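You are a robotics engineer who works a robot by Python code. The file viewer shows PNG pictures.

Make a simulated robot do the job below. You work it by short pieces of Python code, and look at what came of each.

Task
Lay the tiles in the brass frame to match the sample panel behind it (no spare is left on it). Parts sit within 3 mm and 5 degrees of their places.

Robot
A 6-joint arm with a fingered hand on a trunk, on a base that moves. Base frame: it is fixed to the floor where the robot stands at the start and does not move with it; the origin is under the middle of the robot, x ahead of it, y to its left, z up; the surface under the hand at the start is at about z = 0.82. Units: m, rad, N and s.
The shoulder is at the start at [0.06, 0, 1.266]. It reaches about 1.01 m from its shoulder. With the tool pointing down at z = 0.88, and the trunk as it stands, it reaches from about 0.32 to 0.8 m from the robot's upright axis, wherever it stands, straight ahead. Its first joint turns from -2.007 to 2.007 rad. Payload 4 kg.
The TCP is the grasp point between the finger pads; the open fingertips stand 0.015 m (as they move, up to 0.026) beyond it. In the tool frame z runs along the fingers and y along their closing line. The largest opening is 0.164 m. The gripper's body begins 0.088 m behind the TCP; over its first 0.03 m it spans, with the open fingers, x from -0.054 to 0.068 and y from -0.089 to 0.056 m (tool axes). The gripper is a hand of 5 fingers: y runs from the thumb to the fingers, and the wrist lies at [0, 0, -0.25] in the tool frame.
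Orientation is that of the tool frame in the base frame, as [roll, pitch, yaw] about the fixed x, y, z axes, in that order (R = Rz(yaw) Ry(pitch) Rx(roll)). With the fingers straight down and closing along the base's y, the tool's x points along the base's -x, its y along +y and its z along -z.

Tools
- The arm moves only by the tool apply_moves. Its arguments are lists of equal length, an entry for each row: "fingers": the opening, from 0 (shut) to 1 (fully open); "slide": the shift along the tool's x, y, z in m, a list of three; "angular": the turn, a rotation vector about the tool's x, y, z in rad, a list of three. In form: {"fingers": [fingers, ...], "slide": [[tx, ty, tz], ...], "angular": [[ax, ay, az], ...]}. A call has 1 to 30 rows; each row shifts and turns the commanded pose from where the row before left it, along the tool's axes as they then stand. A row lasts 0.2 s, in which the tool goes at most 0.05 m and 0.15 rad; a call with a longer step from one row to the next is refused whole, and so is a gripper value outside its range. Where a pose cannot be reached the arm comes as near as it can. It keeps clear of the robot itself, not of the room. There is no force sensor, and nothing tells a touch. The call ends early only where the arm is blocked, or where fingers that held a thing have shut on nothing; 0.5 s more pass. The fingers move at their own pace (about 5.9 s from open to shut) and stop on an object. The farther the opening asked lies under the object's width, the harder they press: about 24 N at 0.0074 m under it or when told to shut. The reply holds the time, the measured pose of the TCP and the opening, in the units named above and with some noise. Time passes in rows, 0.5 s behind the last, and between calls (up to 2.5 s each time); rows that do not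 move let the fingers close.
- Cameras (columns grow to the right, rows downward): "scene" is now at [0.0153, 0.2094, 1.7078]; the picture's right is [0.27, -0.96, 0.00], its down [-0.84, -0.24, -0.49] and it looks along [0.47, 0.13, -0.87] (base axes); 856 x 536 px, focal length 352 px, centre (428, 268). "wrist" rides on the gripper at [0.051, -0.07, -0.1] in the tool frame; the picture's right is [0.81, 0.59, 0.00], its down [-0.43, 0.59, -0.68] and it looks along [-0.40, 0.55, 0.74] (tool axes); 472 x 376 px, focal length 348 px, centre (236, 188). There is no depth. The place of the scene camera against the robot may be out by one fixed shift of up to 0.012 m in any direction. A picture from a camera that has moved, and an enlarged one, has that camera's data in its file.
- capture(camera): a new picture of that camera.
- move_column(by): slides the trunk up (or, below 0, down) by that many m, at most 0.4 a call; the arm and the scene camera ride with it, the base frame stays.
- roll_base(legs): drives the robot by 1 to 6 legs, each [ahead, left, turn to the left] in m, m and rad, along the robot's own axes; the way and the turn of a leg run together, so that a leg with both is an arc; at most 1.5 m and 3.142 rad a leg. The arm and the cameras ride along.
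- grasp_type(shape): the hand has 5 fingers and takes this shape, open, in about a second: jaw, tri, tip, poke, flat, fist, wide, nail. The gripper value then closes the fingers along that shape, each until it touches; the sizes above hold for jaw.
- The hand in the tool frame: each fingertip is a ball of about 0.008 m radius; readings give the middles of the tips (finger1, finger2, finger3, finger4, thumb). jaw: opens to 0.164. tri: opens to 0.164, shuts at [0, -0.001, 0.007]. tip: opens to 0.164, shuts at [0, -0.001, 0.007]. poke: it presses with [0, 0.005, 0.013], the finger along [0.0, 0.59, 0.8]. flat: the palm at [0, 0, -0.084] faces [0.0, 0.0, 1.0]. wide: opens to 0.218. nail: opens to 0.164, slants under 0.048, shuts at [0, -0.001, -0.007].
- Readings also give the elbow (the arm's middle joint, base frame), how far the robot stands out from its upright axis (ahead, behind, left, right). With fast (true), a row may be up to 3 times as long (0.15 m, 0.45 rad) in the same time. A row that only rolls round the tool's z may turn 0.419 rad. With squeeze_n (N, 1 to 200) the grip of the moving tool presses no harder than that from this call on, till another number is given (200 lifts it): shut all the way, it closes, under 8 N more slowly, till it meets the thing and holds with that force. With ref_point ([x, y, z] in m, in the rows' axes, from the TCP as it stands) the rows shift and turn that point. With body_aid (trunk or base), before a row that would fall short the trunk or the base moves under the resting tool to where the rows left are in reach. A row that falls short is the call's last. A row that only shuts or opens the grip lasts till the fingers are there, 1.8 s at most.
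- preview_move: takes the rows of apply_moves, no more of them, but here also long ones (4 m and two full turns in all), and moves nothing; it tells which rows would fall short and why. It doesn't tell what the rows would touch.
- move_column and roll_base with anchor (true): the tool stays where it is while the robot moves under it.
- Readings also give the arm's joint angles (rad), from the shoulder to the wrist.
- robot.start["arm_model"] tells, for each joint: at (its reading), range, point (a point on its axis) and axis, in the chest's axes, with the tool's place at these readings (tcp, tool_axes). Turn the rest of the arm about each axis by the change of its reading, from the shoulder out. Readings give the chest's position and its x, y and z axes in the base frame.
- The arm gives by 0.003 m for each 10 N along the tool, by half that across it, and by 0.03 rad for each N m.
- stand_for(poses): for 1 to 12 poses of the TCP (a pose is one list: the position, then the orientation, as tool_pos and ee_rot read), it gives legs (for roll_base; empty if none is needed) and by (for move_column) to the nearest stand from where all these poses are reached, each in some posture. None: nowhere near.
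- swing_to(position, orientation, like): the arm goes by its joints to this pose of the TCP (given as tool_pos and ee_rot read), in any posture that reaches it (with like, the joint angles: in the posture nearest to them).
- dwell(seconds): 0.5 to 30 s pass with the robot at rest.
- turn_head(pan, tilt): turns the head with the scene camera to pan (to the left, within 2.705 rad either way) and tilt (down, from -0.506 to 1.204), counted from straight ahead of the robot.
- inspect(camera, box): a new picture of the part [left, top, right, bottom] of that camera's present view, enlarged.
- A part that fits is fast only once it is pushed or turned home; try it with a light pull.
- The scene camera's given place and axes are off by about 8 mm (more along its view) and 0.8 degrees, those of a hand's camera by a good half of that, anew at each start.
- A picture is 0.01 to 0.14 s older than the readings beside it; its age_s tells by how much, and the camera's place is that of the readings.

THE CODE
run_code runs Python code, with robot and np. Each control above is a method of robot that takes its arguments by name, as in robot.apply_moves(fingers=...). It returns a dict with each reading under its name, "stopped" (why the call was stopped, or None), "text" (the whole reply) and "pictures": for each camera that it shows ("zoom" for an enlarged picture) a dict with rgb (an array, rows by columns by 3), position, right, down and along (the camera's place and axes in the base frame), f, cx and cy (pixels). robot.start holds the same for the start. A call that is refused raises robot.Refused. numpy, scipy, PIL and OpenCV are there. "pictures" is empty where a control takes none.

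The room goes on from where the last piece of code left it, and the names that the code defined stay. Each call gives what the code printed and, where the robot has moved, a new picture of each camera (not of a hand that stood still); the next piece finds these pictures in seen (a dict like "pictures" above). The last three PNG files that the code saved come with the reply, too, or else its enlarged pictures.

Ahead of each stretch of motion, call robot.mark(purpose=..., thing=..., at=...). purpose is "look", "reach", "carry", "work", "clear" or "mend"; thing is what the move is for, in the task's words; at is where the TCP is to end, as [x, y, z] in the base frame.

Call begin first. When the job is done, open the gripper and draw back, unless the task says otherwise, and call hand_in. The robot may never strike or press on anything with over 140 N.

Request:
begin()

```text
The code runs in /workdir/runs/start0.
clock: 0.0
tool_pos: [0.4133, 0.3154, 1.1177]
ee_rot: [-3.14, 0.001, -3.141]
opening: 0.164
shape: jaw
fingertips: [[0.0844, -0.0279, 0.007], [0.0527, 0.0734, 0.0072], [-0.0536, 0.0731, 0.0071], [-0.085, -0.0278, 0.0067], [-0.0003, -0.0898, 0.0068]]
joint angles: [-0.73, 0.276, 0.0, 1.981, 0.0, 0.885, -0.843]
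elbow: [0.1605, 0.0874, 1.5947]
trunk travel left (down, up): [-0.794, 0.196]
robot x, y, heading: [0.0014, 0.0001, -0.003]
stands out: [0.509, 0.308, 0.401, 0.308]
chest position: [0.0015, 0.0018, 1.2655]
chest axes: [[1.0, 0.0, -0.0008], [0.0, 1.0, -0.0019], [0.0008, 0.0019, 1.0]]
head pan, tilt: [0.272, 1.061]
at 0 s; pictures: scene, wrist
```

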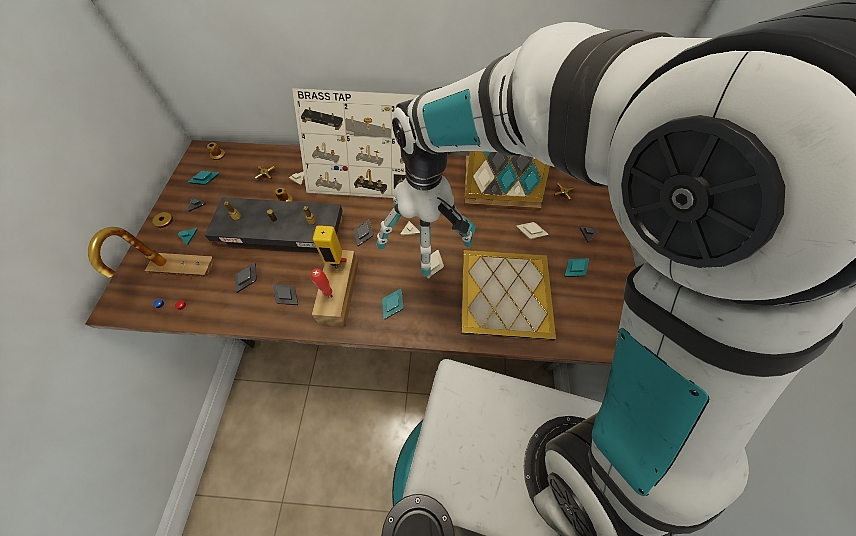

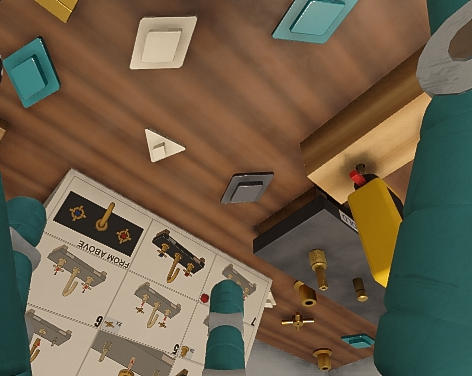

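```python
from PIL import Image
import pickle
print(robot.start.keys())
print(robot.start['arm_model'])
for k,v in robot.start['pictures'].items():
    print(k,{a:b for a,b in v.items() if a!='rgb'})
r=robot.inspect(camera='scene',box=[450,135,570,225]); z1=r['pictures']['zoom']; print(r['text']); print(z1['rgb'].shape)
r=robot.inspect(camera='scene',box=[450,240,580,350]); z2=r['pictures']['zoom']
```

```text
dict_keys(['stopped', 'text', 'clock', 'tool_pos', 'ee_rot', 'opening', 'shape', 'fingertips', 'joint angles', 'elbow', 'trunk travel left (down, up)', 'robot x, y, heading', 'stands out', 'chest position', 'chest axes', 'head pan, tilt', 'pictures', 'arm_model'])
{'at': [-0.72867, 0.27524, 0.0, 1.98077, 0.0007, 0.88506, -0.84247], 'range': [[-1.95477, 1.95477], [-0.31416, 2.70526], [0.0, 0.0], [0.03491, 2.56563], [-2.86234, 2.86234], [-1.41372, 1.41372], [-3.00197, 3.00197]], 'point': [[0.059, -0.0022, -0.0996], [0.0589, -0.0024, 0.0004], [0.0803, 0.0165, 0.1023], [0.1581, 0.0858, 0.3295], [0.2513, 0.169, 0.2781], [0.4102, 0.311, 0.1045], [0.4103, 0.3112, 0.0345]], 'axis': [[0.0008, 0.0019, -1.0], [-0.6659, 0.746, 0.0009], [0.0, 0.0, 0.0], [-0.6659, 0.746, 0.0009], [0.5782, 0.5168, -0.6314], [-0.6656, 0.7463, 0.0015], [0.0009, 0.0028, -1.0]], 'slides': [False, False, False, False, False, False, False], 'tcp': [0.4105, 0.3117, -0.1455], 'tool_axes': [[-1.0, 0.0001, -0.0009], [0.0, 1.0, 0.0028], [0.0009, 0.0028, -1.0]]}
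scene {'position': array([0.0153, 0.2094, 1.7078]), 'right': array([ 0.2694, -0.963 ,  0.0016]), 'down': array([-0.8411, -0.2361, -0.4865]), 'along': array([ 0.4689,  0.1297, -0.8737]), 'f': 351.9, 'cx': 428.0, 'cy': 268.0, 'age_s': 0.112}
wrist {'position': array([0.3622, 0.2465, 1.2181]), 'right': array([-8.090e-01,  5.878e-01,  5.000e-04]), 'down': array([0.4332, 0.5956, 0.6765]), 'along': array([ 0.3974,  0.5474, -0.7365]), 'f': 348.4, 'cx': 236.0, 'cy': 188.0, 'age_s': 0.139}
5.96 times; it has an f, cx and cy of its own
(536, 856, 3)
at 0 s; pictures: 002_zoom.png, 003_zoom.png
```

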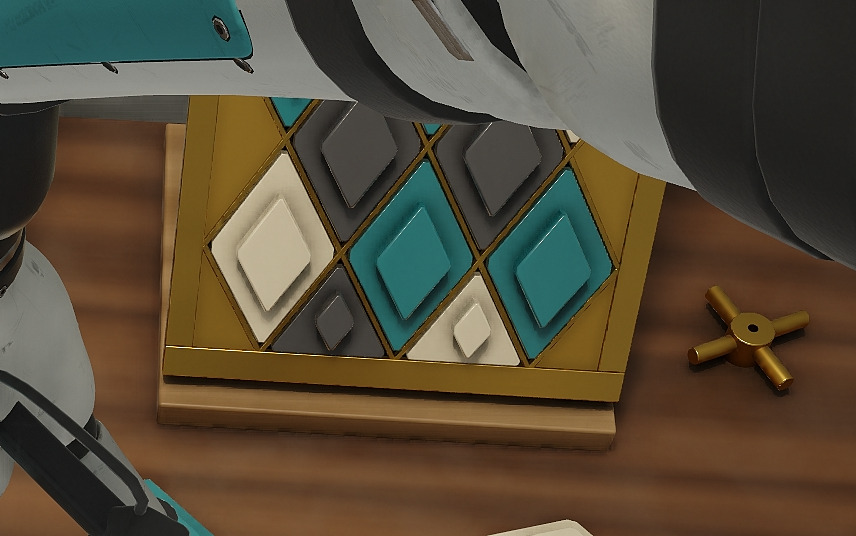

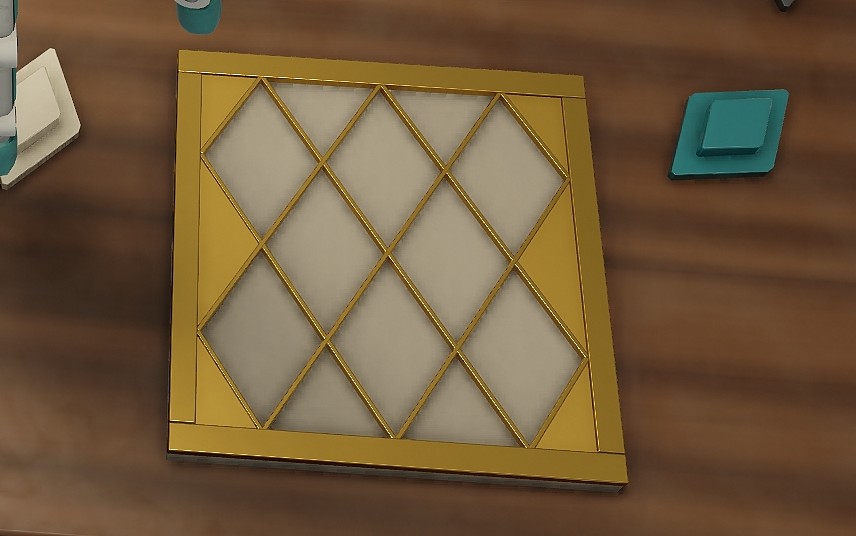

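```python
def zoom(box,cam='scene'):
    r=robot.inspect(camera=cam,box=box); return r['pictures']['zoom']
S0=robot.start['pictures']['scene']; W0=robot.start['pictures']['wrist']
za=zoom([150,130,330,250]); zb=zoom([200,220,420,340]); zc=zoom([330,180,470,330]);
```

```text
at 0 s; pictures: 004_zoom.png, 005_zoom.png, 006_zoom.png
```

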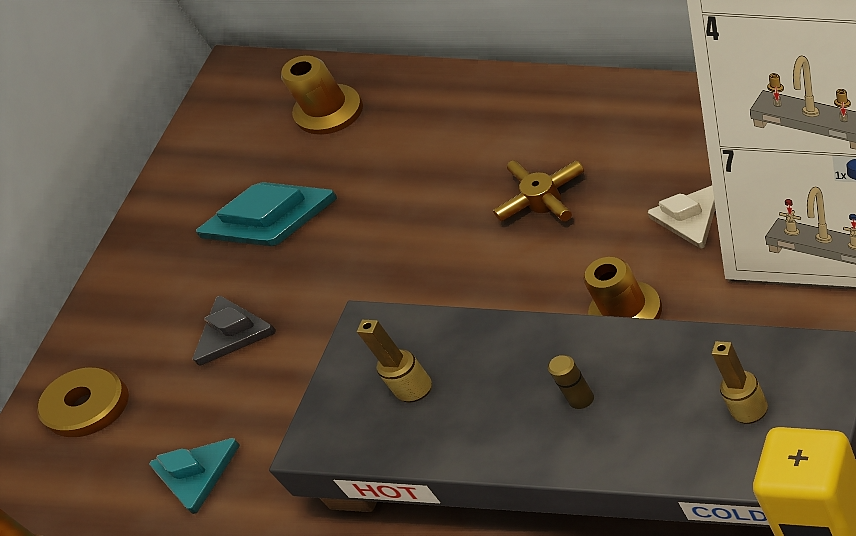

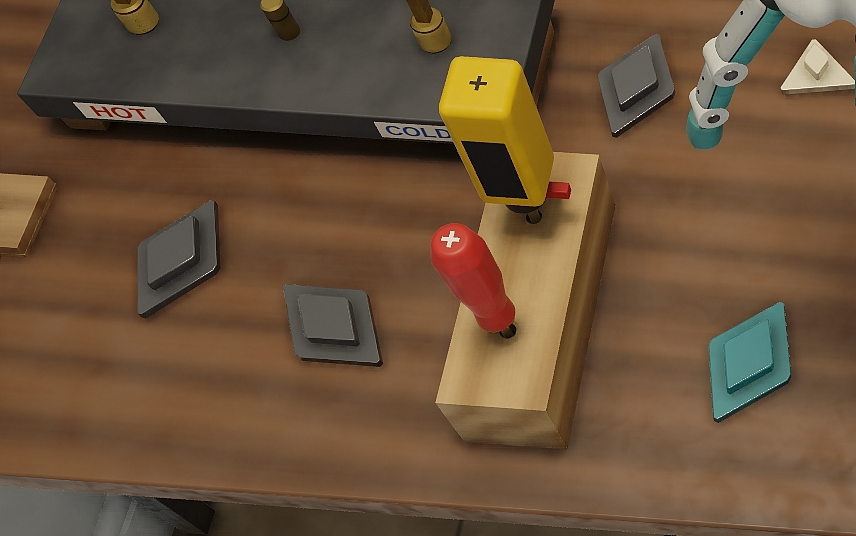

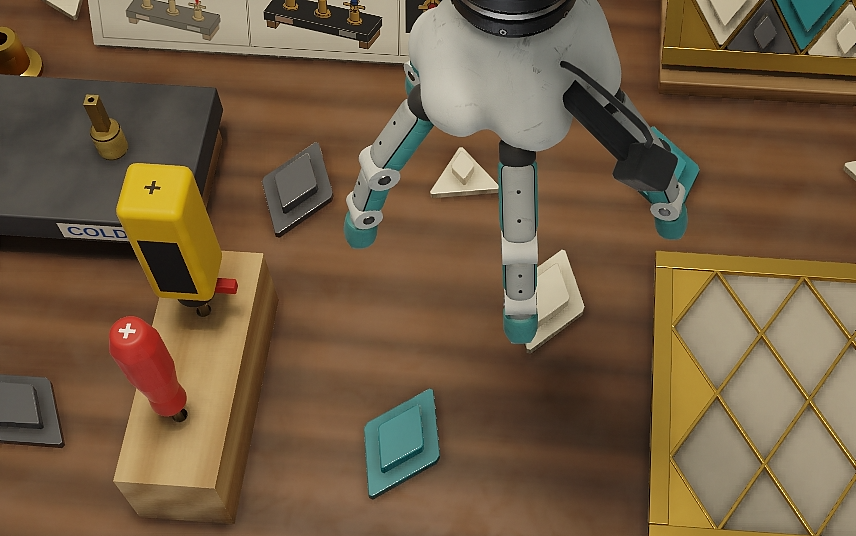

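```python
zd=zoom([500,170,650,290]); ze=zoom([230,130,370,220]); zf=zoom([430,180,570,270])
```

```text
at 0 s; pictures: 007_zoom.png, 008_zoom.png, 009_zoom.png
```

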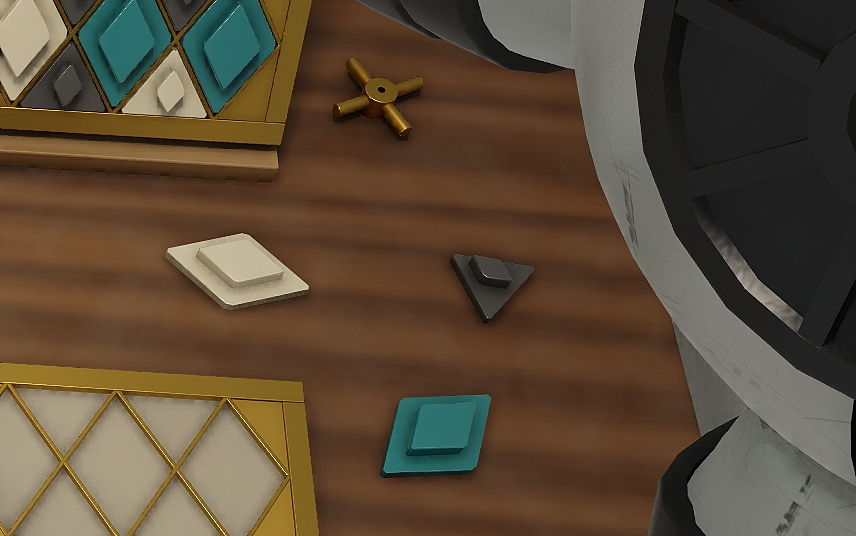

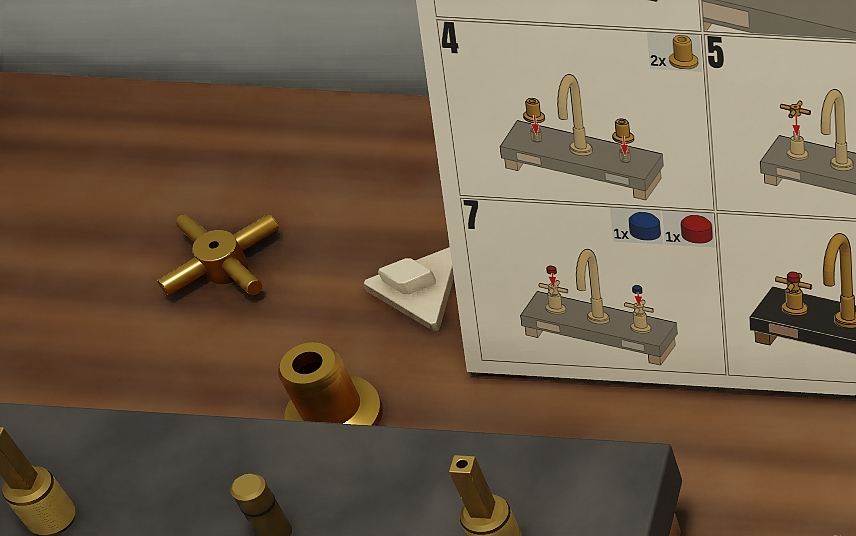

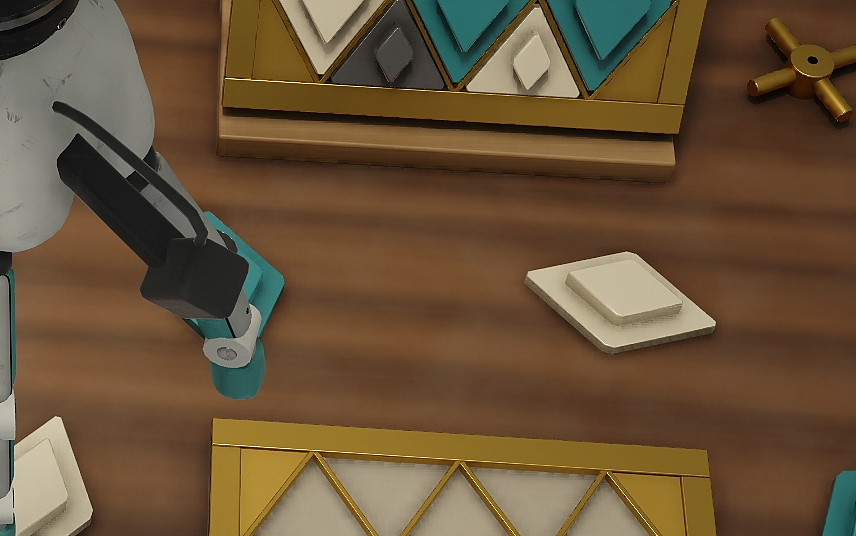

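```python
import numpy as np, cv2
from scipy.spatial.transform import Rotation as Rot
np.set_printoptions(precision=4,suppress=True,linewidth=160)
def ray(p,u,v):
    d=np.array(p['along'])+np.array(p['right'])*(u-p['cx'])/p['f']+np.array(p['down'])*(v-p['cy'])/p['f']
    return np.array(p['position']),d/np.linalg.norm(d)
def onz(p,u,v,z):
    o,d=ray(p,u,v); return o+d*(z-o[2])/d[2]
def proj(p,X):
    X=np.asarray(X,float)-p['position']
    zz=X@p['along']
    return np.stack([p['cx']+p['f']*(X@p['right'])/zz,p['cy']+p['f']*(X@p['down'])/zz],-1)
def tri(obs):
    A=np.zeros((3,3));b=np.zeros(3)
    for p,u,v in obs:
        o,d=ray(p,u,v);M=np.eye(3)-np.outer(d,d);A+=M;b+=M@o
    X=np.linalg.solve(A,b)
    return X,[np.linalg.norm(np.cross(X-ray(p,u,v)[0],ray(p,u,v)[1])) for p,u,v in obs]
for n,(u,v) in dict(T1=(204,177),T2=(393,303),T3=(577,267),T4=(467,224),G1=(245,276),G2=(286,295),G3=(363,232),W1=(433,263),W2=(532,230),g1=(196,204),g2=(588,233),t1=(187,235),w1=(298,177),w2=(409,229),c1=(86,323),c2=(192,140),c3=(610,364)).items():
    print(n,onz(S0,u,v,0.826))
for u,v in [(179,50),(583,76),(627,483),(168,451),(262,78),(381,86),(501,94),(322,162),(445,171),(262,243),(387,253),(514,262),(326,340),(457,349),(262,429),(396,439),(531,448)]:
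    print((u,v),onz(z2,u,v,0.83))
zw1=zoom([110,0,220,90],'wrist'); zw2=zoom([125,115,205,175],'wrist'); zw3=zoom([205,155,290,220],'wrist')
print({a:b for a,b in zw1.items() if a!='rgb'},zw1['rgb'].shape)
```

```text
T1 [0.6216 1.1558 0.826 ]
T2 [0.358  0.4025 0.826 ]
T3 [ 0.6075 -0.0712  0.826 ]
T4 [0.6706 0.2664 0.826 ]
G1 [0.3237 0.8318 0.826 ]
G2 [0.3013 0.6932 0.826 ]
G3 [0.5558 0.5643 0.826 ]
W1 [0.5084 0.3308 0.826 ]
W2 [0.7022 0.0704 0.826 ]
g1 [0.5135 1.115  0.826 ]
g2 [ 0.7372 -0.095   0.826 ]
t1 [0.4016 1.0723 0.826 ]
w1 [0.7067 0.8533 0.826 ]
w2 [0.6042 0.433  0.826 ]
c1 [0.0854 1.163  0.826 ]
c2 [0.7661 1.2979 0.826 ]
c3 [ 0.3474 -0.1701  0.826 ]
(179, 50) [0.5723 0.2542 0.83  ]
(583, 76) [0.6198 0.0176 0.83  ]
(627, 483) [ 0.3738 -0.0326  0.83  ]
(168, 451) [0.3256 0.2042 0.83  ]
(262, 78) [0.5665 0.2021 0.83  ]
(381, 86) [0.5802 0.1327 0.83  ]
(501, 94) [0.594  0.0631 0.83  ]
(322, 162) [0.5199 0.1572 0.83  ]
(445, 171) [0.5334 0.0875 0.83  ]
(262, 243) [0.4593 0.1804 0.83  ]
(387, 253) [0.4723 0.1112 0.83  ]
(514, 262) [0.486  0.0414 0.83  ]
(326, 340) [0.4109 0.1348 0.83  ]
(457, 349) [0.425  0.0647 0.83  ]
(262, 429) [0.3511 0.1585 0.83  ]
(396, 439) [0.3649 0.0886 0.83  ]
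(531, 448) [0.3794 0.0185 0.83  ]
{'position': array([0.3622, 0.2465, 1.2181]), 'right': array([-0.809 ,  0.5878,  0.0005]), 'down': array([0.4332, 0.5956, 0.6765]), 'along': array([ 0.3974,  0.5474, -0.7365]), 'f': 1455.6, 'cx': 532.6, 'cy': 785.4, 'age_s': 0.139} (376, 472, 3)
at 0 s; pictures: 010_zoom.png, 011_zoom.png, 012_zoom.png
```

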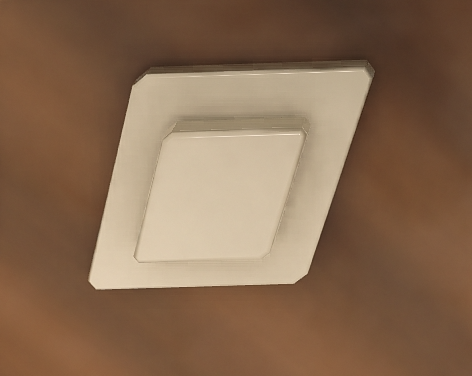

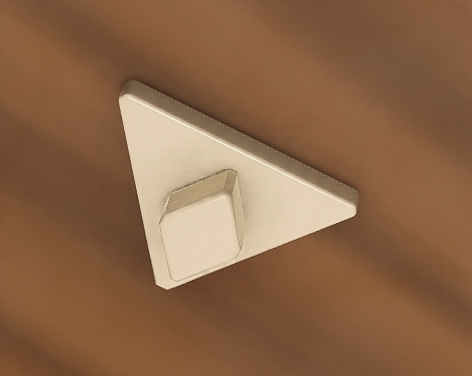

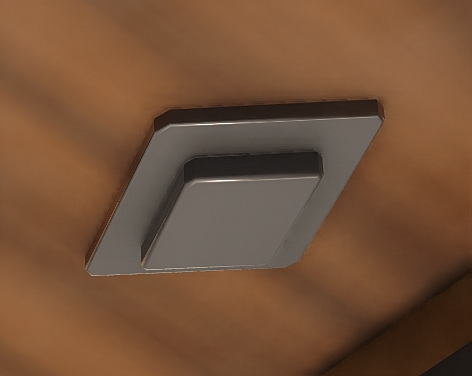

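```python
def hgt(p,bot,top,z0):
    B=onz(p,*bot,z0); o,d=ray(p,*top)
    t=((B[:2]-o[:2])@d[:2])/(d[:2]@d[:2]); return (o+t*d)[2]-z0
print('plate',hgt(zw1,(152,67),(147,74),.82),hgt(zw3,(168,110),(167,124),.82),hgt(zw3,(377,99),(378,115),.82),hgt(zw2,(134,80),(129,94),.82))
print('boss',hgt(zw1,(177,121),(171,132),.826),hgt(zw3,(196,156),(195,179),.826),hgt(zw2,(230,169),(225,191),.826),hgt(zw2,(171,192),(165,213),.826))
P=np.array([onz(zw1,u,v,.826) for u,v in [(132,88),(147,73),(366,68),(374,76),(308,273),(296,283),(96,289),(89,281)]])
B=np.array([onz(zw1,u,v,.834) for u,v in [(163,140),(171,132),(300,130),(305,136),(271,251),(263,257),(139,262),(134,257)]])
def loc(P,c,ax):
    ax=ax/np.linalg.norm(ax); return (P[:,:2]-c[:2])@np.array([ax,[-ax[1],ax[0]]]).T
c=P.mean(0); ax=(P[2]+P[3]-P[6]-P[7])[:2]
print(c,np.degrees(np.arctan2(ax[1],ax[0])));print(loc(P,c,ax)*1000);print(loc(B,c,ax)*1000)
P=np.array([onz(zw2,u,v,.826) for u,v in [(120,99),(129,94),(356,207),(355,216),(167,289),(156,284)]])
B=np.array([onz(zw2,u,v,.834) for u,v in [(160,221),(165,213),(225,191),(232,195),(241,250),(236,259),(178,281),(171,277)]])
c=B.mean(0);ax=(P[4]+P[5]-P[1]-P[2])[:2]
print(c);print(loc(P,c,ax)*1000);print(loc(B,c,ax)*1000)
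print(tri([(zw2,200,236),(zc,462,163)]), tri([(zw3,233,221),(zc,295,181)]))
```

```text
plate 0.0059450448427732505 0.005787065176119266 0.00656680268657317 0.005772405819673421
boss 0.008267356539155779 0.009258482553979763 0.008579422406903348 0.00820867510908141
[0.5125 0.3147 0.826 ] 178.27370890689616
[[ -3.0969  31.0579]
 [  2.588   31.5007]
 [ 48.9766   1.3033]
 [ 49.4616  -1.3137]
 [  2.5205 -31.114 ]
 [ -2.0828 -31.4237]
 [-49.22    -1.3689]
 [-49.1471   1.3585]]
[[ -2.4401  18.4585]
 [  0.6169  18.744 ]
 [ 27.969    0.6863]
 [ 28.063   -1.1504]
 [  1.231  -18.7708]
 [ -1.631  -18.8005]
 [-30.1321  -1.0274]
 [-30.2623   0.7209]]
[0.6167 0.4175 0.834 ]
[[-19.1444 -29.9103]
 [-21.4765 -28.7445]
 [-21.4516  28.3102]
 [-19.0031  29.3174]
 [ 25.3055   1.2138]
 [ 25.3326  -1.6481]]
[[  1.0999  -9.7667]
 [ -1.6366  -9.7325]
 [-14.8217  -0.7963]
 [-14.6721   1.0206]
 [ -1.4526   9.5211]
 [  1.5951   9.6765]
 [ 15.0463   0.9795]
 [ 14.8418  -0.9023]]
(array([0.6737, 0.4562, 0.7454]), [np.float64(0.0015367767072225697), np.float64(0.0015367767072225677)]) (array([0.5802, 0.5793, 0.7967]), [np.float64(0.0016169569955947777), np.float64(0.0016169569955950336)])
at 0 s; pictures: none, as the robot has not moved
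```

```python
import time
t=time.time()
rs=[robot.capture(camera='wrist') for i in range(4)]
print(time.time()-t, rs[0].keys()); print(rs[0]['text'])
for r in rs:
    p=r['pictures']['wrist']; print(p['position'],p['right'],p['along'], r.get('tool_pos'), r.get('clock'))
a=zoom([455,300,515,345]); b=zoom([380,340,700,536])
```

```text
2.0037031173706055 dict_keys(['stopped', 'text', 'taken', 'pictures'])
taken
[0.3622 0.2465 1.2181] [-0.809   0.5878  0.0005] [ 0.3974  0.5474 -0.7365] None None
[0.3622 0.2465 1.2181] [-0.809   0.5878  0.0005] [ 0.3974  0.5474 -0.7365] None None
[0.3622 0.2465 1.2181] [-0.809   0.5878  0.0005] [ 0.3974  0.5474 -0.7365] None None
[0.3622 0.2465 1.2181] [-0.809   0.5878  0.0005] [ 0.3974  0.5474 -0.7365] None None
at 0 s; pictures: 017_zoom.png, 018_zoom.png
```

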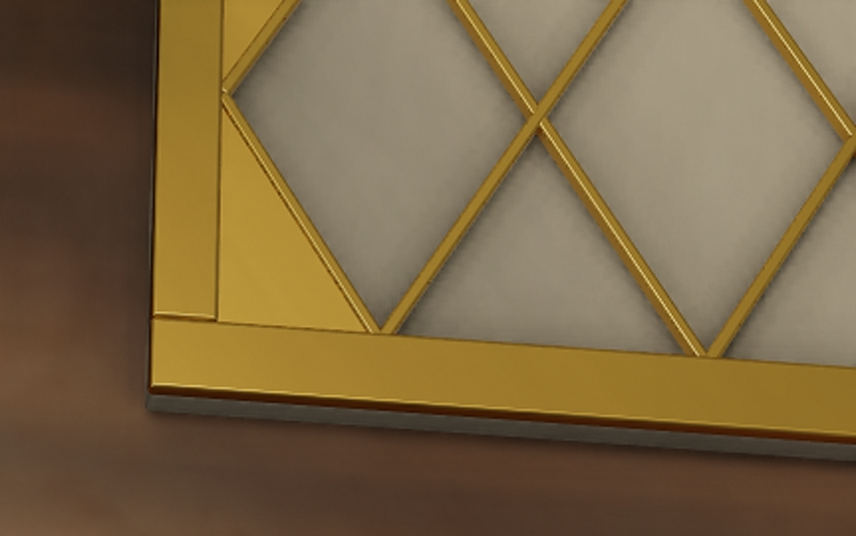

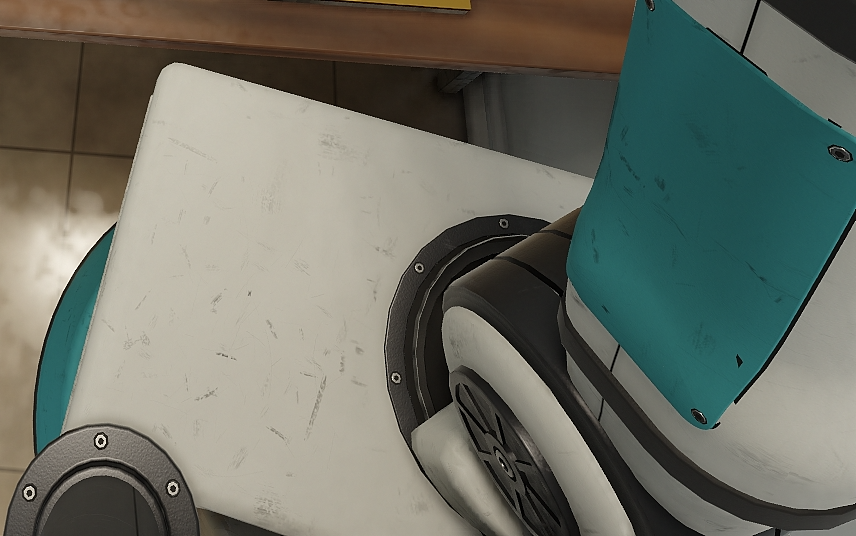

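```python
CAM={'wrist':(472,376,348.4),'scene':(856,536,351.9)}
def mosaic(cam,scale,box=None):
    W,H,f=CAM[cam]
    if box is None: box=[0,0,W,H]
    l,t,r_,b=[int(round(x)) for x in box]; l=max(l,0);t=max(t,0);r_=min(r_,W);b=min(b,H)
    w=W/scale;h=H/scale
    nx=max(1,int(np.ceil((r_-l-4)/(w-4))));ny=max(1,int(np.ceil((b-t-4)/(h-4))))
    xs=np.linspace(l,r_-w,nx) if nx>1 else [np.clip((l+r_-w)/2,0,W-w)]
    ys=np.linspace(t,b-h,ny) if ny>1 else [np.clip((t+b-h)/2,0,H-h)]
    OW,OH=int((r_-l)*scale),int((b-t)*scale)
    F=f*scale;CX=(W/2-l)*scale;CY=(H/2-t)*scale
    acc=np.zeros((OH,OW,3),np.float32);wt=np.zeros((OH,OW),np.float32)
    for x in xs:
        for y in ys:
            z=zoom([float(x),float(y),float(x+w),float(y+h)],cam)
            s=F/z['f']
            M=np.array([[s,0,CX-0.5-s*(z['cx']-0.5)],[0,s,CY-0.5-s*(z['cy']-0.5)]])
            m=np.zeros(z['rgb'].shape[:2],np.float32)+1e-3;m[3:-3,3:-3]=1
            acc+=cv2.warpAffine(z['rgb'].astype(np.float32)*m[...,None],M,(OW,OH));wt+=cv2.warpAffine(m,M,(OW,OH))
    out=dict(z);out.update(rgb=np.clip(acc/np.maximum(wt,1e-6)[...,None],0,255).astype(np.uint8),f=F,cx=CX,cy=CY)
    return out
def show(im,name='a.png',maxw=1000):
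    if isinstance(im,dict): im=im['rgb']
    if im.shape[1]>maxw: im=cv2.resize(im,None,fx=maxw/im.shape[1],fy=maxw/im.shape[1],interpolation=cv2.INTER_AREA)
    Image.fromarray(im).save(name)
t=time.time()
MW0=mosaic('wrist',3); MS0=mosaic('scene',5,[80,120,660,375])
print(time.time()-t,MW0['rgb'].shape,MS0['rgb'].shape)
show(MW0,'a.png');show(MS0,'b.png',1450)
```

```text
26.69552183151245 (1128, 1416, 3) (1275, 2900, 3)
at 0 s; pictures: a.png, b.png
```

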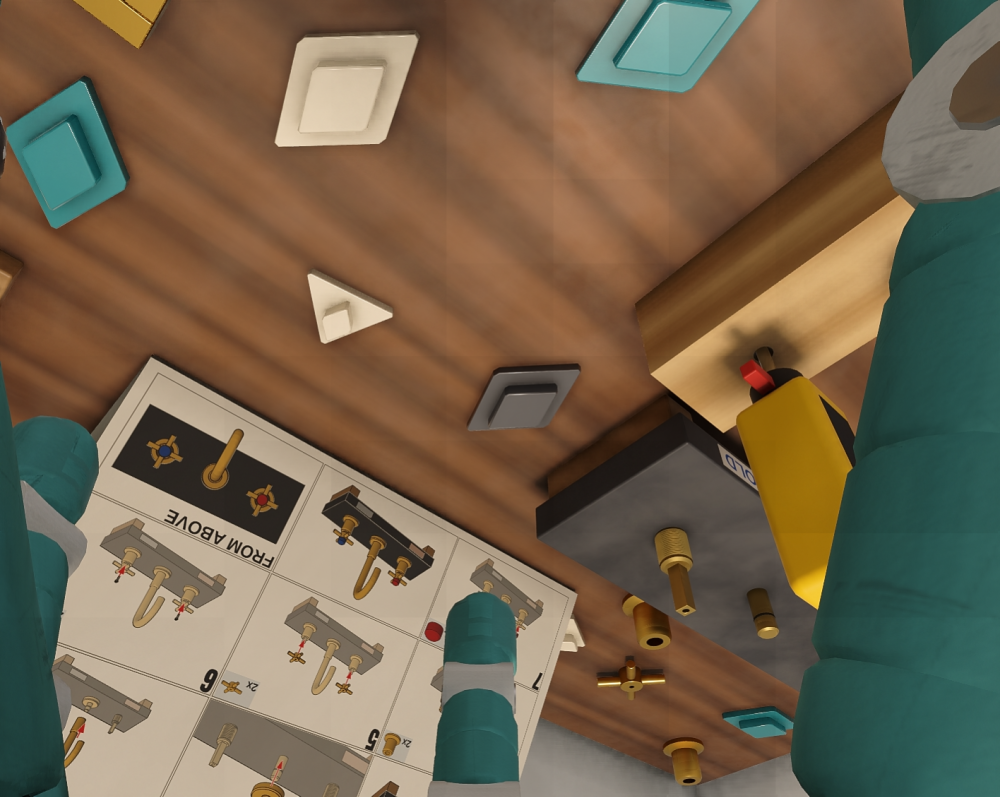

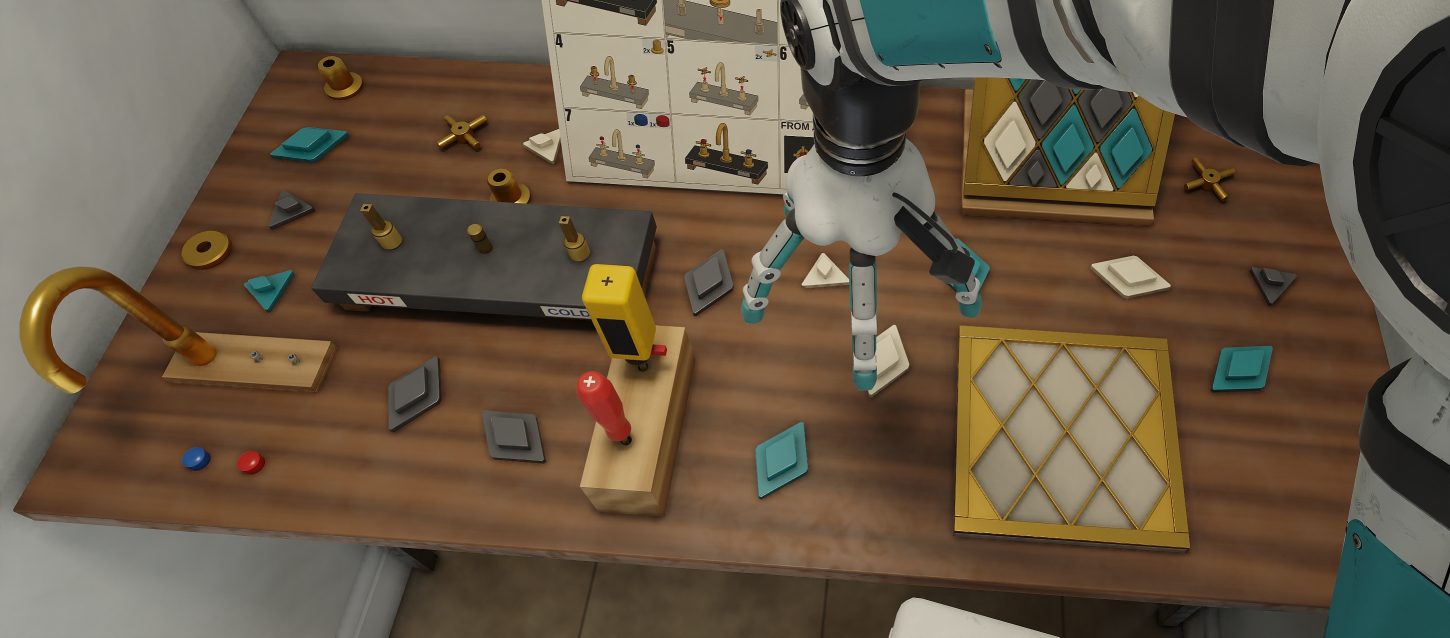

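```python
R0=np.diag([-1.,1,-1])
def Rz(a): return Rot.from_euler('z',a).as_matrix()
def Rof(r): return Rot.from_euler('xyz',r['ee_rot']).as_matrix()
def yawof(R): M=R@R0.T; return np.arctan2(M[1,0]-M[0,1],M[0,0]+M[1,1])
ST=dict(P=np.array(robot.start['tool_pos'],float),psi=0.0,g=1.0,last=robot.start)
LOG=[]
def path(wps,vmax=0.04,wmax=0.13,smooth=0.03,acc=0.012,nmin=1):
    # wps: list of [x,y,z,psi]; returns sampled poses with rounded corners and eased ends
    Q=np.array([list(ST['P'])+[ST['psi']]]+[list(w) for w in wps],float)
    L=np.maximum(np.linalg.norm(np.diff(Q[:,:3],axis=0),axis=1),np.abs(np.diff(Q[:,3]))*vmax/wmax)
    pts=[Q[0]]
    for i in range(1,len(Q)-1):
        d1=min(smooth,L[i-1]*0.5);d2=min(smooth,L[i]*0.5)
        A=Q[i]+(Q[i-1]-Q[i])*d1/max(L[i-1],1e-9);B=Q[i]+(Q[i+1]-Q[i])*d2/max(L[i],1e-9)
        for t in np.linspace(0,1,12): pts.append((1-t)**2*A+2*t*(1-t)*Q[i]+t*t*B)
    pts.append(Q[-1]);pts=np.array(pts)
    l=np.maximum(np.linalg.norm(np.diff(pts[:,:3],axis=0),axis=1),np.abs(np.diff(pts[:,3]))*vmax/wmax)
    s=np.r_[0,np.cumsum(l)]
    n=nmin
    while True:
        k=np.arange(n);v=np.minimum(vmax,acc*np.minimum(k+0.6,n-k-0.4))
        if v.sum()>=s[-1]: break
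        n+=1
    ss=np.cumsum(v)/v.sum()*s[-1]
    return np.stack([np.interp(ss,s,pts[:,j]) for j in range(4)],1)
def rows(poses):
    P=ST['P'].copy();psi=ST['psi'];sl=[];an=[]
    for q in poses:
        R=Rz(psi)@R0
        sl.append([float(x) for x in R.T@(q[:3]-P)]);an.append([0.,0.,float(-(q[3]-psi))]);P=np.array(q[:3]);psi=q[3]
    return sl,an
def report(r):
    R=Rof(r)
    print('t',r['clock'],'stop',r['stopped'],'pos',np.array(r['tool_pos']),'cmd',ST['P'],'psi %.4f cmd %.4f'%(yawof(R),ST['psi']),'zax',R[:,2],'open',r['opening'])
    print(' q',r['joint angles'],'chest',r['chest position'])
def run(poses,g=None,**kw):
    poses=np.array(poses,float)
    if g is None: g=ST['g']
    g=np.full(len(poses),g,float) if np.isscalar(g) else np.array(g,float)
    for i in range(0,len(poses),30):
        sl,an=rows(poses[i:i+30])
        r=robot.apply_moves(fingers=[float(x) for x in g[i:i+30]],slide=sl,angular=an,**kw)
        ST.update(P=poses[i:i+30][-1,:3].copy(),psi=poses[i:i+30][-1,3],g=g[i:i+30][-1],last=r)
        LOG.append((ST['P'].copy(),ST['psi'],r))
        if r['stopped']: print(r['text']);break
    report(r);return r
def prev(poses):
    poses=np.array(poses,float)
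    if len(poses)>30: poses=poses[np.unique(np.linspace(0,len(poses)-1,30).astype(int))]
    sl,an=rows(poses)
    return robot.preview_move(fingers=[float(ST['g'])]*len(sl),slide=sl,angular=an)['text']
ps=path([[0.5125,0.3147,0.90,-0.03]],nmin=18)
print(len(ps),prev(ps))
robot.mark(purpose='reach',thing='white diamond tile',at=[0.5125,0.3147,0.842])
r=run(ps,0.36); print(r['text']); print(r['pictures'].keys())
```

```text
18 every row is in reach
fingertips at the last pose, as now bent (base frame): [[0.425, 0.289, 0.895], [0.46, 0.389, 0.895], [0.566, 0.386, 0.895], [0.595, 0.284, 0.895], [0.508, 0.224, 0.895]]
t 4.8 stop None pos [0.5108 0.3135 0.9016] cmd [0.5125 0.3147 0.9   ] psi -0.0256 cmd -0.0300 zax [-0.0021 -0.0035 -1.    ] open 0.0598
 q [-0.607, 0.853, 0.0, 1.702, -0.003, 0.588, -0.935] chest [0.0019, 0.0015, 1.266]
clock: 4.8
tool_pos: [0.5108, 0.3135, 0.9016]
ee_rot: [-3.138, -0.002, 3.116]
opening: 0.0598
shape: jaw
fingertips: [[0.036, -0.0124, 0.0064], [0.0226, 0.0301, 0.0076], [-0.0221, 0.0307, 0.0073], [-0.036, -0.0115, 0.0055], [0.0007, -0.0384, 0.0072]]
joint angles: [-0.607, 0.853, 0.0, 1.702, -0.003, 0.588, -0.935]
elbow: [0.3008, 0.1677, 1.4687]
joints allow a turn about the tool's z of: [3.84, -2.094]
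trunk travel left (down, up): [-0.794, 0.196]
robot x, y, heading: [0.0014, 0.0001, -0.003]
stands out: [0.586, 0.308, 0.383, 0.308]
chest position: [0.0019, 0.0015, 1.266]
chest axes: [[1.0, 0.0, -0.0015], [0.0, 1.0, -0.0022], [0.0015, 0.0022, 1.0]]
head pan, tilt: [0.272, 1.061]
dict_keys([])
at 5 s; pictures: scene, wrist
```

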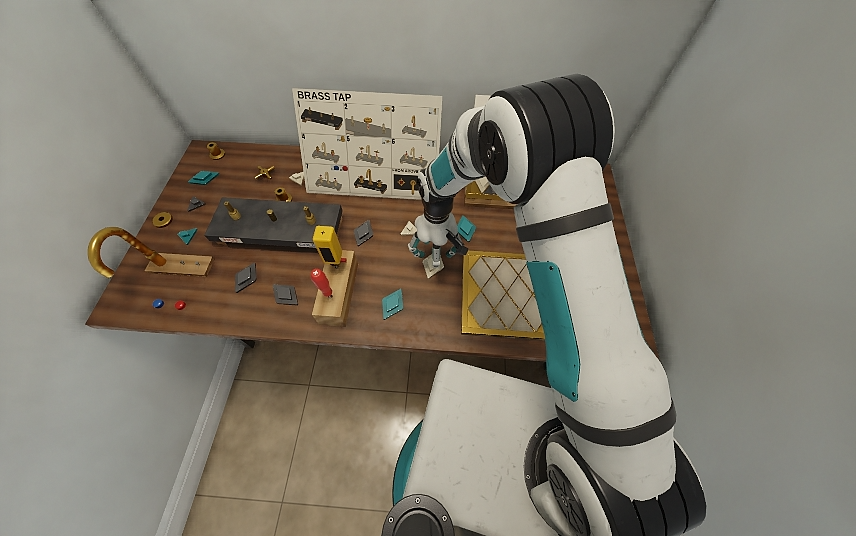

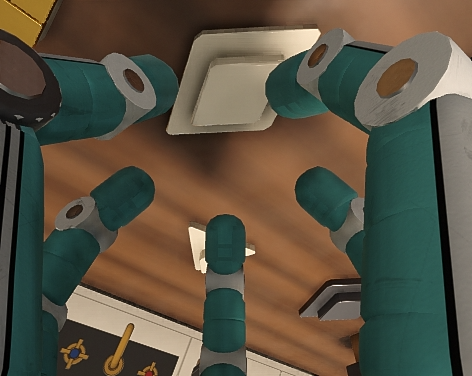

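```python
MW1=mosaic('wrist',3); r1=r
for rr,p in [(robot.start,W0),(r1,MW1),(r1,seen['wrist'])]:
    R=Rof(rr); print(p['position'],R.T@(p['position']-rr['tool_pos']),R.T@p['right'],R.T@p['down'],R.T@p['along'])
show(MW1,'a.png',1416)
print(robot.preview_move(fingers=[0.36],slide=[[0,0,0]],angular=[[0,0,0]]))
```

```text
[0.3622 0.2465 1.2181] [ 0.051  -0.069  -0.1003] [ 0.8087  0.5883 -0.0022] [-0.4342  0.5943 -0.677 ] [-0.397   0.5483  0.736 ]
[0.4585 0.2453 1.0022] [ 0.0507 -0.0699 -0.1002] [0.8088 0.5881 0.0014] [-0.432   0.5957 -0.6773] [-0.3991  0.5472  0.7357]
[0.4585 0.2453 1.0022] [ 0.0507 -0.0699 -0.1002] [0.8088 0.5881 0.0014] [-0.432   0.5957 -0.6773] [-0.3991  0.5472  0.7357]
{'stopped': None, 'text': 'every row is in reach\nfingertips at the last pose, as now bent (base frame): [[0.475, 0.303, 0.896], [0.49, 0.345, 0.895], [0.534, 0.344, 0.895], [0.547, 0.301, 0.896], [0.51, 0.276, 0.895]]', 'every row is in reach': '', 'fingertips at the last pose, as now bent (base frame)': [[0.475, 0.303, 0.896], [0.49, 0.345, 0.895], [0.534, 0.344, 0.895], [0.547, 0.301, 0.896], [0.51, 0.276, 0.895]], 'pictures': {}}
at 5 s; pictures: scene, wrist, a.png
```

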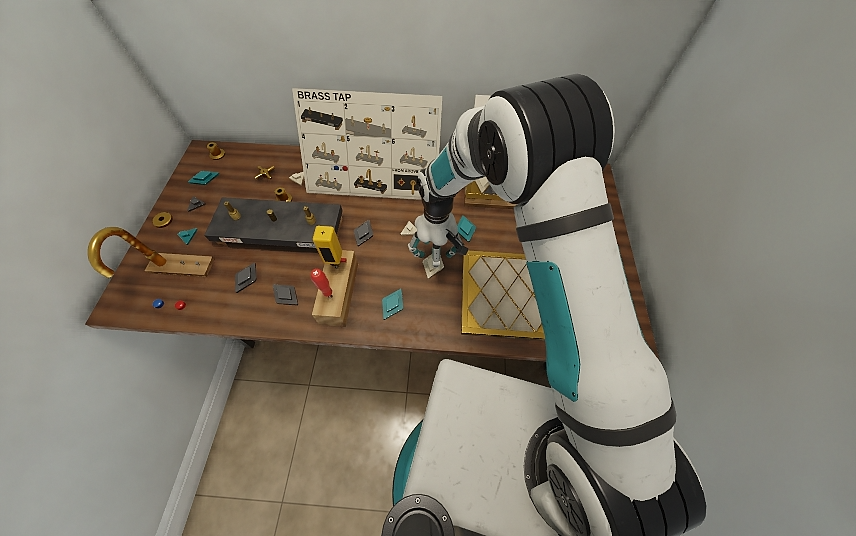

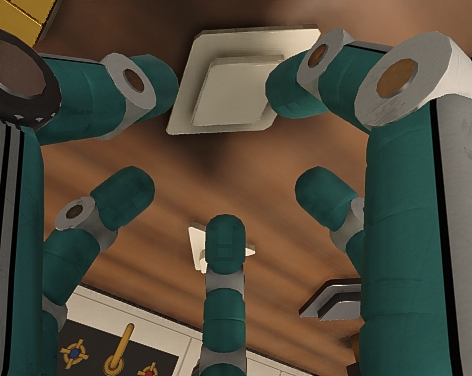

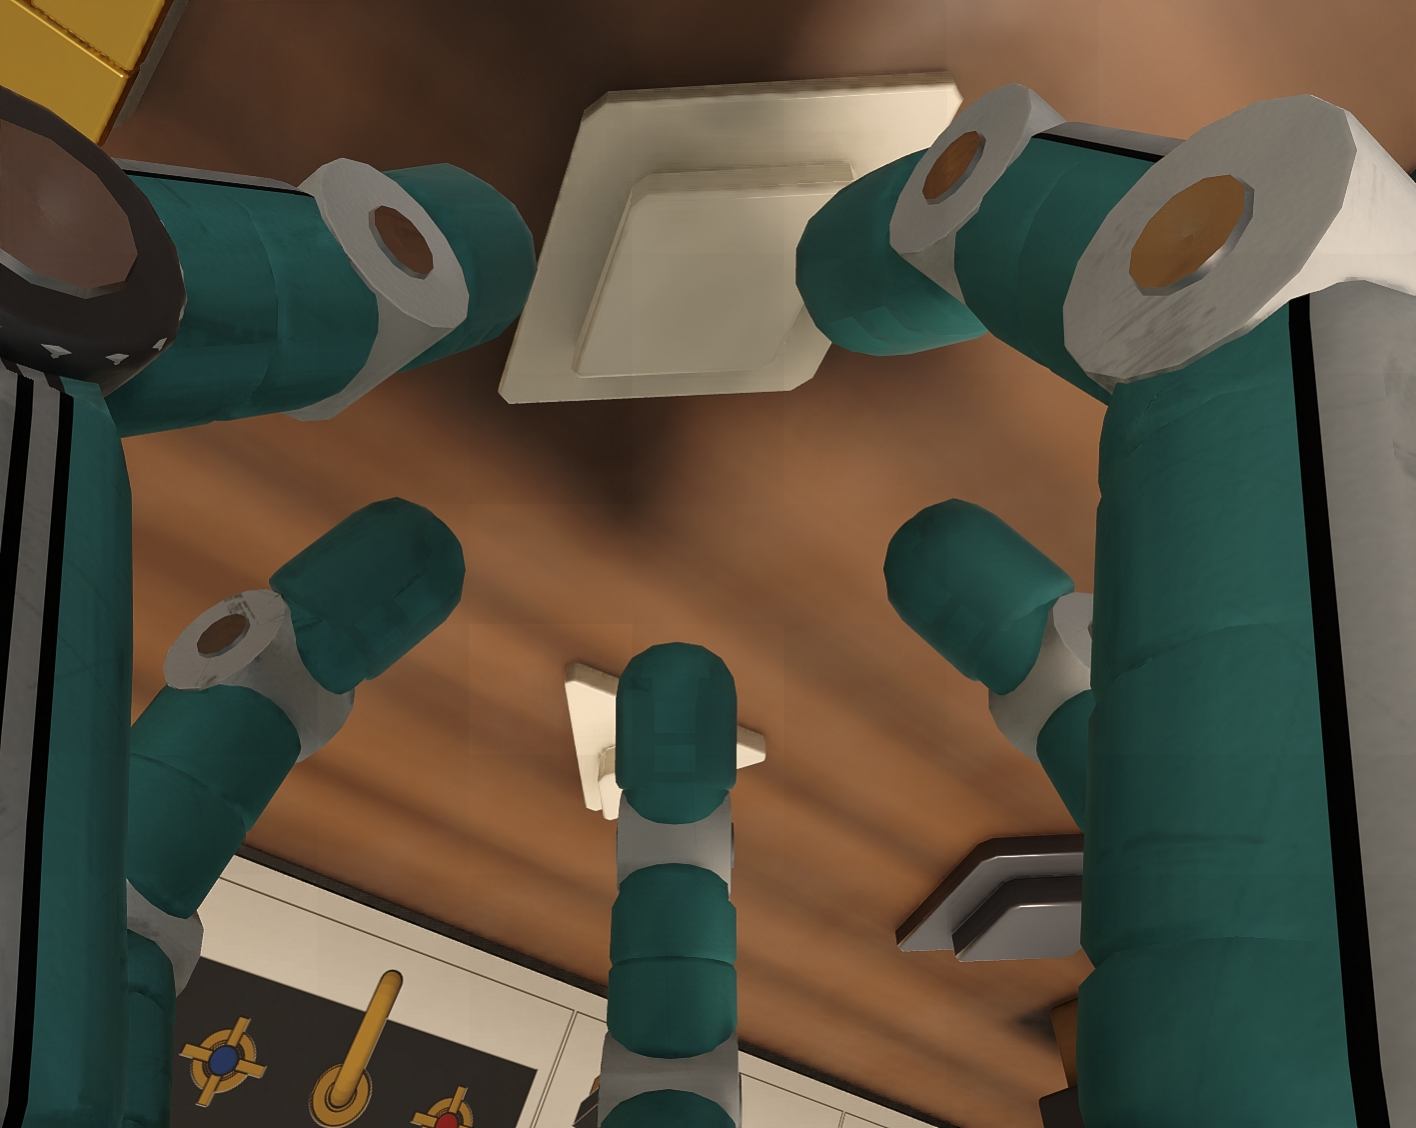

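```python
from scipy.optimize import least_squares
from scipy.ndimage import map_coordinates, gaussian_filter
th=np.arccos(0.736);ca,sa=np.cos(np.radians(54)),np.sin(np.radians(54))
RN=np.array([[sa,ca,0],[-ca*np.cos(th),sa*np.cos(th),-np.sin(th)],[-ca*np.sin(th),sa*np.sin(th),np.cos(th)]]).T
TN=np.array([0.0507,-0.0697,-0.1002])
def camR(p):
    M=np.array([p['right'],p['down'],p['along']]).T;U,_,V=np.linalg.svd(M);return U@V
def toolpose(p):
    R=camR(p)@RN.T;return np.array(p['position'])-R@TN,R
CAL=np.zeros(6)
def fix(p,cal=None,tool=False):
    cal=CAL if cal is None else cal
    P,R=(np.zeros(3),np.eye(3)) if tool else toolpose(p)
    C=R@RN@Rot.from_rotvec(cal[3:]).as_matrix()
    q=dict(p);q.update(position=P+R@(TN+cal[:3]),right=C[:,0],down=C[:,1],along=C[:,2]);return q
def tipsil(p,c,a0,a1,rad):
    im=p['rgb'].astype(float);f=gaussian_filter((im[...,1]-im[...,0])/(im[...,1]+im[...,0]+10),0.7);out=[]
    for a in np.radians(np.linspace(a0,a1,25)):
        t=np.arange(rad*0.6,rad*1.4,0.25);u=c[0]+t*np.cos(a);v=c[1]+t*np.sin(a)
        g=map_coordinates(f,[v-0.5,u-0.5],order=1);i=np.argmin(np.gradient(gaussian_filter(g,3)));out.append((u[i],v[i]))
    return np.array(out)
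def tipnom(i,r,z=0.007):
    a=np.radians([-18,54,126,198,-90][i]);return np.array([r*np.cos(a),r*np.sin(a),z])
SIL=[(MW1,0,0,tipsil(MW1,(885,266),95,230,88)),(MW1,3,0,tipsil(MW1,(395,568),-120,40,69)),(MW1,2,0,tipsil(MW1,(676,703),-175,-5,60)),(MW1,1,0,tipsil(MW1,(954,568),140,300,69)),(MW1,4,0,tipsil(MW1,(447,258),-80,60,88)),
     (MW0,2,1,tipsil(MW0,(681,888),-175,-5,49)),(MW0,3,1,tipsil(MW0,(76,648),-140,20,60))]
for p,i,k,s in SIL:
    print(i,proj(fix(p,tool=True),tipnom(i,[0.0379,0.09][k])),s.mean(0))
print(toolpose(MW0),toolpose(MW1))
# correspondences zoom(start) <-> MW1
COR=[((zw1,152,67),(609,91)),((zw1,367,61),(948,71)),((zw1,296,283),(792,390)),((zw1,96,289),(510,403)),((zw1,89,281),(499,392)),
     ((zw2,134,80),(578,662)),((zw2,355,216),(765,759)),((zw2,156,284),(587,808)),((zw3,168,110),(996,837)),((zw3,90,276),(901,951))]
for (p,u,v),(u1,v1) in COR: print(tri([(fix(p),u,v),(fix(MW1),u1,v1)]))
def res(x):
    cal=x[:6];e=[]
    for p,i,k,s in SIL:
        q=fix(p,cal,True);C=tipnom(i,[0.0379+x[7],0.0897][k])
        e+=[(np.linalg.norm(np.cross(C-q['position'],ray(q,u,v)[1]))-x[6])/0.0006 for u,v in s]
    for (p,u,v),(u1,v1) in COR:
        o,d=ray(fix(p,cal),u,v);o1,d1=ray(fix(MW1,cal),u1,v1);n=np.cross(d,d1);e.append((o-o1)@n/np.linalg.norm(n)/0.0005)
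    return np.r_[e,cal[:3]/0.004,cal[3:]/0.007,(x[6]-0.008)/0.0005,x[7]/0.0003]
s=least_squares(res,np.r_[np.zeros(6),0.008,0],x_scale=0.001,loss='soft_l1');print(s.x*1000,np.sqrt(np.diag(np.linalg.inv(s.jac.T@s.jac)))*1000,np.std(s.fun), s.fun[-18:])
for (p,u,v),(u1,v1) in COR: print(tri([(fix(p,s.x[:6]),u,v),(fix(MW1,s.x[:6]),u1,v1)]))
```

```text
0 [907.4438 279.5363] [820.2186 287.5232]
3 [448.1436 560.2755] [430.9557 538.7798]
2 [707.6886 684.3463] [676.2756 663.7784]
1 [967.1576 560.2755] [918.2536 539.3125]
4 [507.6853 279.5363] [512.3732 247.83  ]
2 [707.7441 865.166 ] [680.7595 856.6184]
3 [134.4657 639.8884] [ 96.6772 612.0429]
(array([0.4128, 0.3162, 1.1178]), array([[-1.    ,  0.0001, -0.0008],
       [ 0.0001,  1.    , -0.0003],
       [ 0.0008, -0.0003, -1.    ]])) (array([0.5109, 0.3133, 0.9017]), array([[-0.9997,  0.026 , -0.0008],
       [ 0.026 ,  0.9997, -0.0041],
       [ 0.0007, -0.0041, -1.    ]]))
(array([0.5095, 0.2833, 0.8172]), [np.float64(0.0008542038591505664), np.float64(0.0008542038591506321)])
(array([0.4622, 0.3134, 0.8233]), [np.float64(0.0010762340589666438), np.float64(0.0010762340589665932)])
(array([0.5154, 0.346 , 0.8258]), [np.float64(0.0002513235583201296), np.float64(0.00025132355831994607)])
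(array([0.5631, 0.315 , 0.8235]), [np.float64(1.8642557677847246e-05), np.float64(1.8642557677890435e-05)])
(array([0.5641, 0.3126, 0.8213]), [np.float64(0.00011773467769380241), np.float64(0.00011773467769384903)])
(array([0.6059, 0.3825, 0.8219]), [np.float64(7.053334951906768e-05), np.float64(7.053334951899308e-05)])
(array([0.5865, 0.4367, 0.8289]), [np.float64(0.00021519030562380266), np.float64(0.00021519030562382104)])
(array([0.638 , 0.423 , 0.8304]), [np.float64(0.00023770500574583437), np.float64(0.00023770500574584906)])
(array([0.5566, 0.5137, 0.8259]), [np.float64(0.0009021981316855378), np.float64(0.0009021981316854541)])
(array([0.6088, 0.5467, 0.8315]), [np.float64(3.277501498464435e-05), np.float64(3.277501498459257e-05)])
[-0.0669  7.8475  7.1839  9.3551 -1.0986 -4.8088  8.9465  0.2858] [0.1854 0.2477 0.3776 1.5671 1.1837 1.2315 0.1079 0.147 ] 0.5251025560124086 [ 0.0713  0.7062 -1.0056 -0.1669 -0.5034  0.0529  0.4622 -0.3452  2.5228 -0.5817 -0.0167  1.9619  1.796   1.3364 -0.1569 -0.687   1.893   0.9526]
(array([0.5067, 0.2875, 0.8163]), [np.float64(1.7830265476487755e-05), np.float64(1.7830265476306584e-05)])
(array([0.4612, 0.3179, 0.8176]), [np.float64(0.00017654781224609145), np.float64(0.00017654781224606114)])
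(array([0.5129, 0.3493, 0.8223]), [np.float64(0.00025138933280884816), np.float64(0.00025138933280897095)])
(array([0.5576, 0.318 , 0.8241]), [np.float64(4.172099027987801e-05), np.float64(4.172099027962611e-05)])
(array([0.5584, 0.3156, 0.8224]), [np.float64(0.00012585322397930476), np.float64(0.00012585322397948312)])
(array([0.6018, 0.3855, 0.8175]), [np.float64(1.3221009834760845e-05), np.float64(1.3221009834480777e-05)])
(array([0.5834, 0.4397, 0.8227]), [np.float64(0.00011555989395330131), np.float64(0.00011555989395316248)])
(array([0.6342, 0.4263, 0.8242]), [np.float64(8.628868938642037e-05), np.float64(8.628868938633544e-05)])
(array([0.5542, 0.5167, 0.8179]), [np.float64(0.0006306888835181129), np.float64(0.000630688883518204)])
(array([0.606 , 0.5497, 0.8229]), [np.float64(0.00014541990485537502), np.float64(0.0001454199048555088)])
at 5 s; pictures: none, as the robot has not moved
```

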